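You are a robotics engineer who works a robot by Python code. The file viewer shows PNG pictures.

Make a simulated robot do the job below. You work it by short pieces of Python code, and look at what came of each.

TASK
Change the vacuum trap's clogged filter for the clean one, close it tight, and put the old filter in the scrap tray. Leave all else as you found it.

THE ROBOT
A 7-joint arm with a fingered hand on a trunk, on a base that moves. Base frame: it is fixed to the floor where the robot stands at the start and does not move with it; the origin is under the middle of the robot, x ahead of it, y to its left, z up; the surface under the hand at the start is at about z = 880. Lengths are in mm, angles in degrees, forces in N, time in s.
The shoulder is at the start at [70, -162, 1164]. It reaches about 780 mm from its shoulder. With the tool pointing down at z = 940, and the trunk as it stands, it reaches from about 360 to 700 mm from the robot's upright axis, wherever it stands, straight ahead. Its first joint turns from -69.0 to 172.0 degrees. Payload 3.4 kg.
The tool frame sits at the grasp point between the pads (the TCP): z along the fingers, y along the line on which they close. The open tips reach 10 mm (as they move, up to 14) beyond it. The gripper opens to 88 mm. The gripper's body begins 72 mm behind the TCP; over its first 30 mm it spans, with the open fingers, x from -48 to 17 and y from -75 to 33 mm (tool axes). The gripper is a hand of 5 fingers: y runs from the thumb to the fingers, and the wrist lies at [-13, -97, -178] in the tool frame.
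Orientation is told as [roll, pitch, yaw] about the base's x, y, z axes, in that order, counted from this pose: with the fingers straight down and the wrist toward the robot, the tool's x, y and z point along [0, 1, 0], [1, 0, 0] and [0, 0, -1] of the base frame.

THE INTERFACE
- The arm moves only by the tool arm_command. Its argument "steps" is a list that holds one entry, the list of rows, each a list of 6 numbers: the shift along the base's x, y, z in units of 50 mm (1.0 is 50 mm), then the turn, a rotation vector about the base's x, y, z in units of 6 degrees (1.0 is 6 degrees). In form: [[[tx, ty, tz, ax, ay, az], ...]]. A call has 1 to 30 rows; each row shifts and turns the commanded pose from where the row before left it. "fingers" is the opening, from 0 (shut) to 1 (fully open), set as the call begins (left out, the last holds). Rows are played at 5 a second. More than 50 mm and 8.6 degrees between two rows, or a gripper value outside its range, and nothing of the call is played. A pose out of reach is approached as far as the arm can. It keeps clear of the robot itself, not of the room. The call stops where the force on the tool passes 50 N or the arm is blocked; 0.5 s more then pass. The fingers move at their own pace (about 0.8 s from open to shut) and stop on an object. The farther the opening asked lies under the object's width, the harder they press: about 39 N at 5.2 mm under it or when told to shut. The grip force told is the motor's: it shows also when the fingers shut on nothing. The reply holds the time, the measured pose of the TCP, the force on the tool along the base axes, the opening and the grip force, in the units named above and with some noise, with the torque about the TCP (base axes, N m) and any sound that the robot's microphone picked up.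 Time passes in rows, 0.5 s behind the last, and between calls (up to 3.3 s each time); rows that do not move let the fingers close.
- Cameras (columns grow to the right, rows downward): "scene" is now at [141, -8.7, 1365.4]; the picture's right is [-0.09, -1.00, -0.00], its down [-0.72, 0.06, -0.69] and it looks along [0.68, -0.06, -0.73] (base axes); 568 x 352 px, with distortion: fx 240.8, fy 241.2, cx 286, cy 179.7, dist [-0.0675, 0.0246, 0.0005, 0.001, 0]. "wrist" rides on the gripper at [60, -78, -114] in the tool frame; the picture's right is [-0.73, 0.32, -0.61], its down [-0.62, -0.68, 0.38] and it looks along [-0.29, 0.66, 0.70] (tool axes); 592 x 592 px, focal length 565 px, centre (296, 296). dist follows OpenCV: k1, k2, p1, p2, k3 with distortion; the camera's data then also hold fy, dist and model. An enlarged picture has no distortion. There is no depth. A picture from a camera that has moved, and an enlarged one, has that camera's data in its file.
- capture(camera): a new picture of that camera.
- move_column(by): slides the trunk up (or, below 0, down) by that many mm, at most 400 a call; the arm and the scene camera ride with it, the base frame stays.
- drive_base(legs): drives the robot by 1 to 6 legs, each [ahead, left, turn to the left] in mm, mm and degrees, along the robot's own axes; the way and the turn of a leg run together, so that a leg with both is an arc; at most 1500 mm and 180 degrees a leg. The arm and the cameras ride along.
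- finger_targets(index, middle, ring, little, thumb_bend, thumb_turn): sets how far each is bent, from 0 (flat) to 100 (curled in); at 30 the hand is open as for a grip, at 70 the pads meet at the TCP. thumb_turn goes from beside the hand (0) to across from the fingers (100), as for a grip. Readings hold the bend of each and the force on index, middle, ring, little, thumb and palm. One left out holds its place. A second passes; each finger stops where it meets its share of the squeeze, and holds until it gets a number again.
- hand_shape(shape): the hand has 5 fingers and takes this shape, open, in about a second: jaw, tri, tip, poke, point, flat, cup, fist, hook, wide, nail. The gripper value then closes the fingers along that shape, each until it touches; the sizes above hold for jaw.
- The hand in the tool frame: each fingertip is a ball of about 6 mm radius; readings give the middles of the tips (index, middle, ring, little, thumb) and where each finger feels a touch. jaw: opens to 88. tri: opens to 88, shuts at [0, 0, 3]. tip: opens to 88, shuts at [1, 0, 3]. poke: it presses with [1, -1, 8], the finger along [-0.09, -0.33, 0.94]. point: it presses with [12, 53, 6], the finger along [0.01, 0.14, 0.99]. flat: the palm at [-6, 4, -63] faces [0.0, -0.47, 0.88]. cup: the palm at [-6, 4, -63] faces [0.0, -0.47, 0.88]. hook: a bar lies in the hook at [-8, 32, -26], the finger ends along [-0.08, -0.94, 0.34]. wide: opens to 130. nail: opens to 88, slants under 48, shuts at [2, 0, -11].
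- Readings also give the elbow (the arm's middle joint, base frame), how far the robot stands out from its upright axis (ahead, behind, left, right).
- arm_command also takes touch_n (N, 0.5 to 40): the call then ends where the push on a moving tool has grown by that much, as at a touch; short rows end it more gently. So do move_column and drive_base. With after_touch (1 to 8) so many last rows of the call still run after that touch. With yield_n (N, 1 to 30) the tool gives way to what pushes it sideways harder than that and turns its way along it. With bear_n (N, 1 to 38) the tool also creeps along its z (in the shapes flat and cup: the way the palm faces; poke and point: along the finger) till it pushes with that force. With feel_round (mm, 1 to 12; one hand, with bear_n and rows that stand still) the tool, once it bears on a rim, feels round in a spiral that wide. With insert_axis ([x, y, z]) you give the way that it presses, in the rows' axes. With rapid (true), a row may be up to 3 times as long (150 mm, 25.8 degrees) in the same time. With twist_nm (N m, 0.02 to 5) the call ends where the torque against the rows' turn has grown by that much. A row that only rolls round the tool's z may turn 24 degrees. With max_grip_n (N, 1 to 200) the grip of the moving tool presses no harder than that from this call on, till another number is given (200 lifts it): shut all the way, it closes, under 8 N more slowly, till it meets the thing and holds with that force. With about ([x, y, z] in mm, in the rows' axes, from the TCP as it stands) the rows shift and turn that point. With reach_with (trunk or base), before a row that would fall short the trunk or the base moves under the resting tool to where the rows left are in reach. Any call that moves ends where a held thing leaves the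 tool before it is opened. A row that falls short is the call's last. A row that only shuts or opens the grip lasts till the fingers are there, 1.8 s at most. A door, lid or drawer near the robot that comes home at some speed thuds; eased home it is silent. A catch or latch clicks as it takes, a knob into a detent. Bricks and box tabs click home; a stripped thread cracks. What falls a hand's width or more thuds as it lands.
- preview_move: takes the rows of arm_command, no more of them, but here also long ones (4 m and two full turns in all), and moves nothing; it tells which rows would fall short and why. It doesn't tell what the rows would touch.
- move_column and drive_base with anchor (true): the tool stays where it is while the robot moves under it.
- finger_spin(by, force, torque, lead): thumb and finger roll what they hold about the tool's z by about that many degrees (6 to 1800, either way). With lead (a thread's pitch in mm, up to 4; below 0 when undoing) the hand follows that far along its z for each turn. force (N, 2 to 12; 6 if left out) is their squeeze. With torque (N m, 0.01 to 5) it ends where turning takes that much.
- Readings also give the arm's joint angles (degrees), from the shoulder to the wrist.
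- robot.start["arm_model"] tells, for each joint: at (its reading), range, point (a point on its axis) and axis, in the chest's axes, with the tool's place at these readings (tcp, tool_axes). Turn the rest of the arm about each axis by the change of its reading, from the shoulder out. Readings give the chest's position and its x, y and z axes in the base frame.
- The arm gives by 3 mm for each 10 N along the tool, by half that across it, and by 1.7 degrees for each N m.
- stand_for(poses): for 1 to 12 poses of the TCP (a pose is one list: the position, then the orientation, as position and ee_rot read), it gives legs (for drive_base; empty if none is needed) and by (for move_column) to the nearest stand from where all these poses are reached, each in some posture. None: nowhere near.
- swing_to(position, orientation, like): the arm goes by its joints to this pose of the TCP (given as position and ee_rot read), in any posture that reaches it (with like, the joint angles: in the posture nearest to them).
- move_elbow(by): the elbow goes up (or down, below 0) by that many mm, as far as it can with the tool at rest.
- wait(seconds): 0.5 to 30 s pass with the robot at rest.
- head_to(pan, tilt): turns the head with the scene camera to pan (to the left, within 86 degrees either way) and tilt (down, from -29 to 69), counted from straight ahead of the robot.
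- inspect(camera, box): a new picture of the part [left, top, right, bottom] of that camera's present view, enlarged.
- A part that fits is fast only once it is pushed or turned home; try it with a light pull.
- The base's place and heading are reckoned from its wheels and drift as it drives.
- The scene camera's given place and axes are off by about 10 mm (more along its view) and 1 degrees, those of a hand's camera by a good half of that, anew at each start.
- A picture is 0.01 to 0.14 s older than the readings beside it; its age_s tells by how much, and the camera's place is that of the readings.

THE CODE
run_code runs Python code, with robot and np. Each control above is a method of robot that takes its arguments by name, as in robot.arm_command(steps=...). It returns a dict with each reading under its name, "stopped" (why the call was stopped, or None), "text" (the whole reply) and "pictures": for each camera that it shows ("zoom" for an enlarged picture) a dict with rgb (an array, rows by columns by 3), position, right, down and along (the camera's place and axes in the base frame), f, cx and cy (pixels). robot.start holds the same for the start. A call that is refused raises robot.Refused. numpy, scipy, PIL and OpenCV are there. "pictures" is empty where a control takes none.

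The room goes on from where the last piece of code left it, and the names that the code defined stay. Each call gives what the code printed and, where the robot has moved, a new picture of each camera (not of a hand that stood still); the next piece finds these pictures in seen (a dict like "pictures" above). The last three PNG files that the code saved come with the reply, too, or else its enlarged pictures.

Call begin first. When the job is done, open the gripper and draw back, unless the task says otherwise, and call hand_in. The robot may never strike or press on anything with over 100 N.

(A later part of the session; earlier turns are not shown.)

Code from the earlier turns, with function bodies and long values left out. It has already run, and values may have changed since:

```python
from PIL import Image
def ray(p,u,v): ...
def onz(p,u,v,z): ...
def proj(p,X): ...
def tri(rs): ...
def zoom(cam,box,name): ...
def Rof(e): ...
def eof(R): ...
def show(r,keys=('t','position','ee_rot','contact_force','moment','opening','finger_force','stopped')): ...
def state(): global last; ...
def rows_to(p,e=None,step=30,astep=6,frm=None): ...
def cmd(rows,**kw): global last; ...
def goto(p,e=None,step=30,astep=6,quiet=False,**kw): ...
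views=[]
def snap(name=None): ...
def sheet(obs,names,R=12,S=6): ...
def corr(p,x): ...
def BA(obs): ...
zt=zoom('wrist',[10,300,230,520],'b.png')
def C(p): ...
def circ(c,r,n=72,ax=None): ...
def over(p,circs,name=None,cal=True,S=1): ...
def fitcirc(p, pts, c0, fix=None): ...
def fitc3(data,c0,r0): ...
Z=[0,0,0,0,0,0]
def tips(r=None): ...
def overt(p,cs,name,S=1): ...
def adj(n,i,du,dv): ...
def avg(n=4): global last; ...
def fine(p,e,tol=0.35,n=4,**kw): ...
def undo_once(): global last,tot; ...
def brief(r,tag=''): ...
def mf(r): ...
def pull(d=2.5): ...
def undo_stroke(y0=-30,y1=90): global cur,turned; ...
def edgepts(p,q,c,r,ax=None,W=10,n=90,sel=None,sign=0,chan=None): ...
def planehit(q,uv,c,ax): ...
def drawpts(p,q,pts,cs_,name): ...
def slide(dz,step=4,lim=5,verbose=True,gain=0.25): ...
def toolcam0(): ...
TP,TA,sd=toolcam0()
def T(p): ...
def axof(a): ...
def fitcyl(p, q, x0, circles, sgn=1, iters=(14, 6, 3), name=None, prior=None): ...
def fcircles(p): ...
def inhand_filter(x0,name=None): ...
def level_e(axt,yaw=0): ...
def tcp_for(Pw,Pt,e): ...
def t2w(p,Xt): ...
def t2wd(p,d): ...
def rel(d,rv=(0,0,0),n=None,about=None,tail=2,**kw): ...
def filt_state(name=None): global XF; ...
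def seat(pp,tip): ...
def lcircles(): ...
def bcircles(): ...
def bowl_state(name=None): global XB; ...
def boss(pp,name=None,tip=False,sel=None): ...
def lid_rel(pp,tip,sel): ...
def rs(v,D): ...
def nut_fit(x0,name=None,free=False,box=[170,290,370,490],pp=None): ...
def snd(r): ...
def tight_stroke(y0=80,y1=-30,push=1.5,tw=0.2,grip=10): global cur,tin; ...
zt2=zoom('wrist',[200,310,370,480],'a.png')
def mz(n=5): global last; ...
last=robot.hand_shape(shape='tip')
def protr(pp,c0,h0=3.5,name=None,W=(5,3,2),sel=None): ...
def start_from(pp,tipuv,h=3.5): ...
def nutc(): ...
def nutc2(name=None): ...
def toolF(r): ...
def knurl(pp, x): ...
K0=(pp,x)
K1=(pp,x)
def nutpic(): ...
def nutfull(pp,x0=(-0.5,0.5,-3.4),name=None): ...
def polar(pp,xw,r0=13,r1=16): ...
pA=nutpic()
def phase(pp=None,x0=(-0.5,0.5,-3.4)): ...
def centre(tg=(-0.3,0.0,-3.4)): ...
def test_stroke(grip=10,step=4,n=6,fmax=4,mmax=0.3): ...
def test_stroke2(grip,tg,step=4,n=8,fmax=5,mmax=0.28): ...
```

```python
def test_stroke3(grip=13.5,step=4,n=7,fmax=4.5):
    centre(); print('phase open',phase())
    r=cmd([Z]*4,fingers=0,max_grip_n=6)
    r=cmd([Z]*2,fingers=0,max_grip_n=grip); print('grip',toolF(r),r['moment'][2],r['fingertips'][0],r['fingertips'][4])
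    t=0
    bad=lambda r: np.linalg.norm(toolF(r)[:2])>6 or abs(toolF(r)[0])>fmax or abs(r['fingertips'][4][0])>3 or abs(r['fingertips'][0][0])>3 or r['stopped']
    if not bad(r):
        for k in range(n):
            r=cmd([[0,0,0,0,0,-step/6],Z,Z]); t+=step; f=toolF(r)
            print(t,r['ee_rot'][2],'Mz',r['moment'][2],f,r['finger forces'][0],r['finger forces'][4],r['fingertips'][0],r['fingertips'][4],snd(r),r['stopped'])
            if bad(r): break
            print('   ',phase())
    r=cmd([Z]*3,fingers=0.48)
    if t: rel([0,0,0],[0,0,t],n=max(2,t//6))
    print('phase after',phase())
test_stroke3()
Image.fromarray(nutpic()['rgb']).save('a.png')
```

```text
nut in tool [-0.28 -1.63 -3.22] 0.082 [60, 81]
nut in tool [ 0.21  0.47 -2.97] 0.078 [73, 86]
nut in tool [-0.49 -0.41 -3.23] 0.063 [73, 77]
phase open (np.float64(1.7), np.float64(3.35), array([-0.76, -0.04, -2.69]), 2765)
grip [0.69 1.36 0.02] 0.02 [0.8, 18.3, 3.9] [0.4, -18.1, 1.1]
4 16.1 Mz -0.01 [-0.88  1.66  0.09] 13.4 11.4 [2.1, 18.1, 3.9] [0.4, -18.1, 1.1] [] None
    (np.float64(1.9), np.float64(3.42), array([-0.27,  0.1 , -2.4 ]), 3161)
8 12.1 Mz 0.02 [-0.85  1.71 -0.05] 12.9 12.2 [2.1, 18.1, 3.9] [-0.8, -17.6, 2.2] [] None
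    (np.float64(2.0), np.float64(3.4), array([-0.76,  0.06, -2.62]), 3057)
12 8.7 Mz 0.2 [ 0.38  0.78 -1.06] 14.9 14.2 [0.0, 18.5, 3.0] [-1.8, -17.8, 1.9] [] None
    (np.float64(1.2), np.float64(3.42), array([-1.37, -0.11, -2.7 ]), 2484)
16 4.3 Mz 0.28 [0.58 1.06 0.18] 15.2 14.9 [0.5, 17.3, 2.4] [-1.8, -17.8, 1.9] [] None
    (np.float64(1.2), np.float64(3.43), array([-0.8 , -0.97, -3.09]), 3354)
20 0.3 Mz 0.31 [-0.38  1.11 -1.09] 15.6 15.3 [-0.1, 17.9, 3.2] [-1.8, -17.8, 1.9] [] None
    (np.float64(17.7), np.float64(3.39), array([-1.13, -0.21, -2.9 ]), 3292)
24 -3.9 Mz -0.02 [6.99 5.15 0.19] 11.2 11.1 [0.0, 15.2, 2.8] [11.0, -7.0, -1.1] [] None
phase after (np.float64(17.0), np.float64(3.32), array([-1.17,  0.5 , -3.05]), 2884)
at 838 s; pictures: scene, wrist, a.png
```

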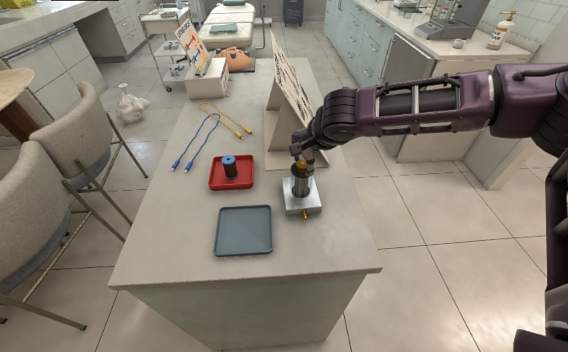

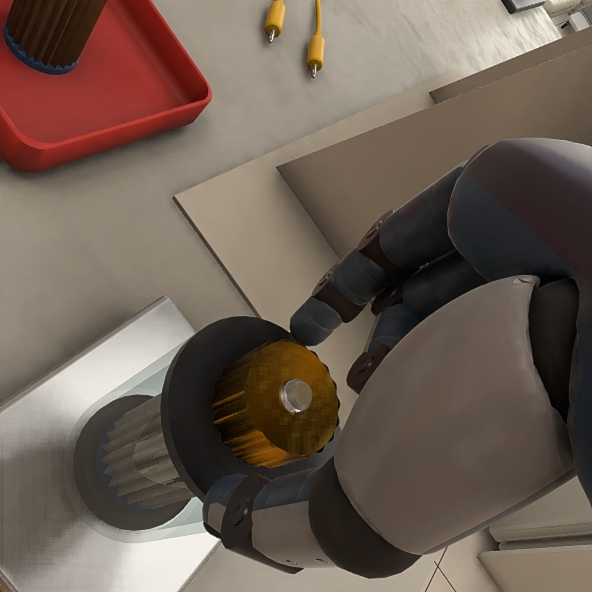

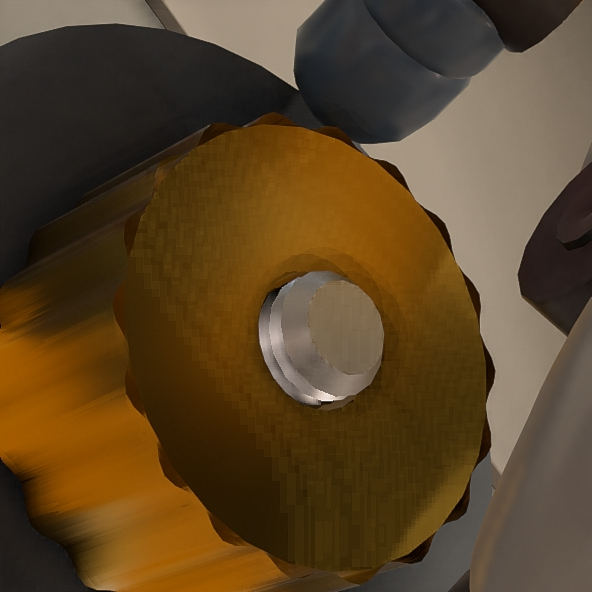

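```python
r=rel([0,0,50],touch_n=4); brief(r)
goto([480,-40,1120],[0,0,0],step=20)
last=robot.hand_shape(shape='jaw'); cmd([Z]*3,fingers=1.0,max_grip_n=200)
state(); p=snap()
Image.fromarray(np.hstack([views[1]['rgb'],p['rgb']])).save('a.png')
goto([450,0,1100],[-25,-10,10],step=20); state()
zt3=zoom('wrist',[10,300,230,520],'b.png')
Image.fromarray(np.hstack([zt['rgb'],zt3['rgb']])).save('b.png')
goto([424,87,1154],[0,0,0],step=20); state()
zE=zoom('scene',[190,140,330,270],'c.png')
print(last['text'])
```

```text
pos [538.8, -64.9, 1050.4] rot [-0.1, 0.3, 19.7] F [-0.4, 0.0, 0.53] M [0.01, 0.01, 0.0] op 42.0 0.1 0.0 None None []
{'t': 842.5, 'position': [479.3, -37.9, 1120.3], 'ee_rot': [-0.2, -0.4, 0.6], 'contact_force': [0.8, 0.6, -0.6], 'moment': [-0.01, 0.0, 0.0], 'opening': 42.0, 'finger_force': 0.1, 'stopped': None}
{'t': 846.2, 'position': [450.1, 1.0, 1098.9], 'ee_rot': [-24.4, -10.1, 9.3], 'contact_force': [0.1, -0.4, 0.0], 'moment': [0.01, 0.02, -0.02], 'opening': 83.1, 'finger_force': 0.1, 'stopped': None}
{'t': 849.1, 'position': [424.3, 85.5, 1154.0], 'ee_rot': [-0.3, -0.2, 0.3], 'contact_force': [0.4, 0.7, -1.1], 'moment': [0.0, 0.01, 0.0], 'opening': 83.1, 'finger_force': 0.1, 'stopped': None}
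t: 849.6
position: [424.2, 85.4, 1154.0]
ee_rot: [-0.3, -0.2, 0.3]
contact_force: [-0.5, 0.5, 0.2]
mean force: [-0.24, -0.21, -0.14]
moment: [-0.01, -0.01, -0.04]
opening: 83.1
finger_force: 0.1
shape: jaw
bend: [30.0, 30.0, 30.0, 32.0, 33.0, 97.0]
finger forces: [0.0, 0.0, 0.1, 0.1, 0.0, 0.1]
fingertips: [[5.1, 50.0, 2.3], [-8.9, 49.5, 2.9], [-23.0, 50.1, 0.4], [-37.3, 48.8, -17.2], [0.0, -50.4, 0.5]]
joint angles: [141.1, 7.3, -109.1, 107.0, 98.8, -69.9, 95.4]
elbow: [272.1, -175.2, 1396.8]
trunk travel left (down, up): [-650.0, 290.0]
robot x, y, heading: [-0.7, 0.5, -0.1]
stands out: [489.0, 261.0, 261.0, 261.0]
chest position: [0.1, 0.7, 1163.8]
chest axes: [[1.0, 0.0, -0.0006], [0.0, 1.0, 0.0007], [0.0006, -0.0007, 1.0]]
head pan, tilt: [-4.9, 46.6]
at 850 s; pictures: scene, wrist, a.png, b.png, c.png
```

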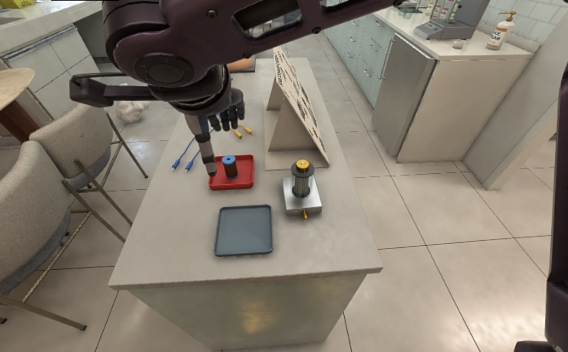

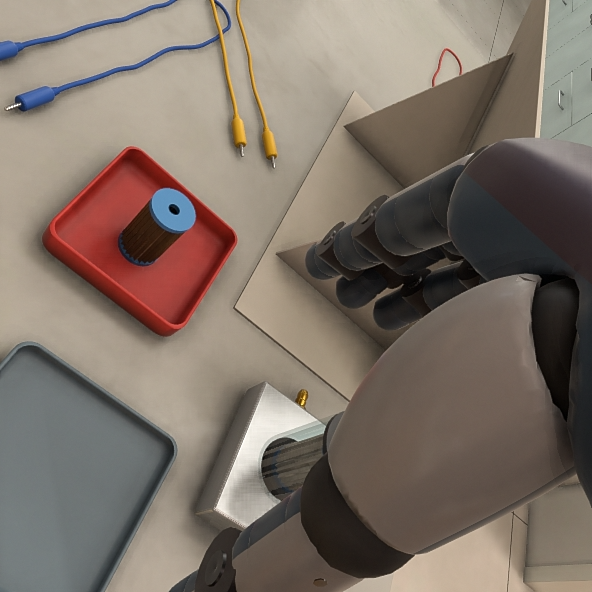

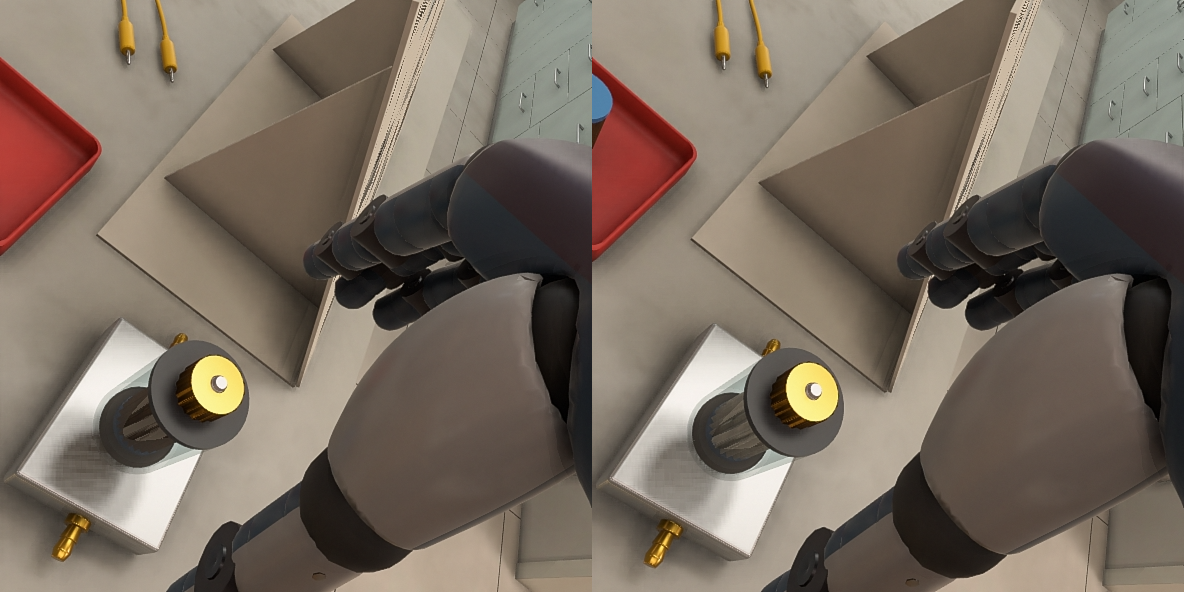

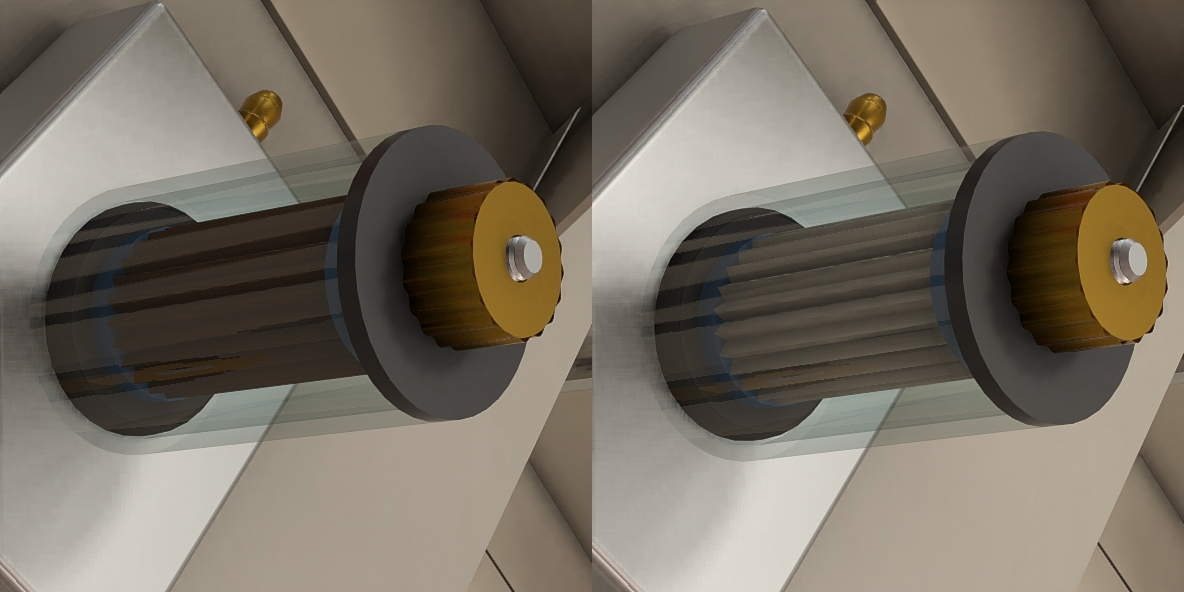

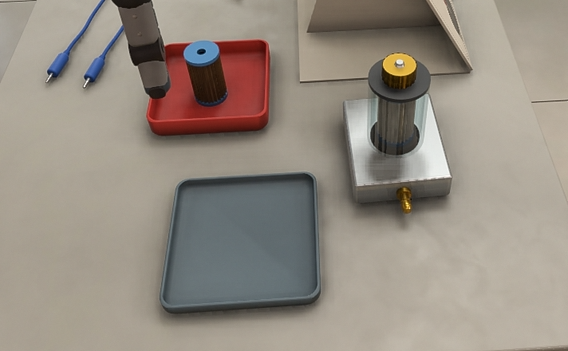

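Request:
hand_in()

```text
Handed in.
```

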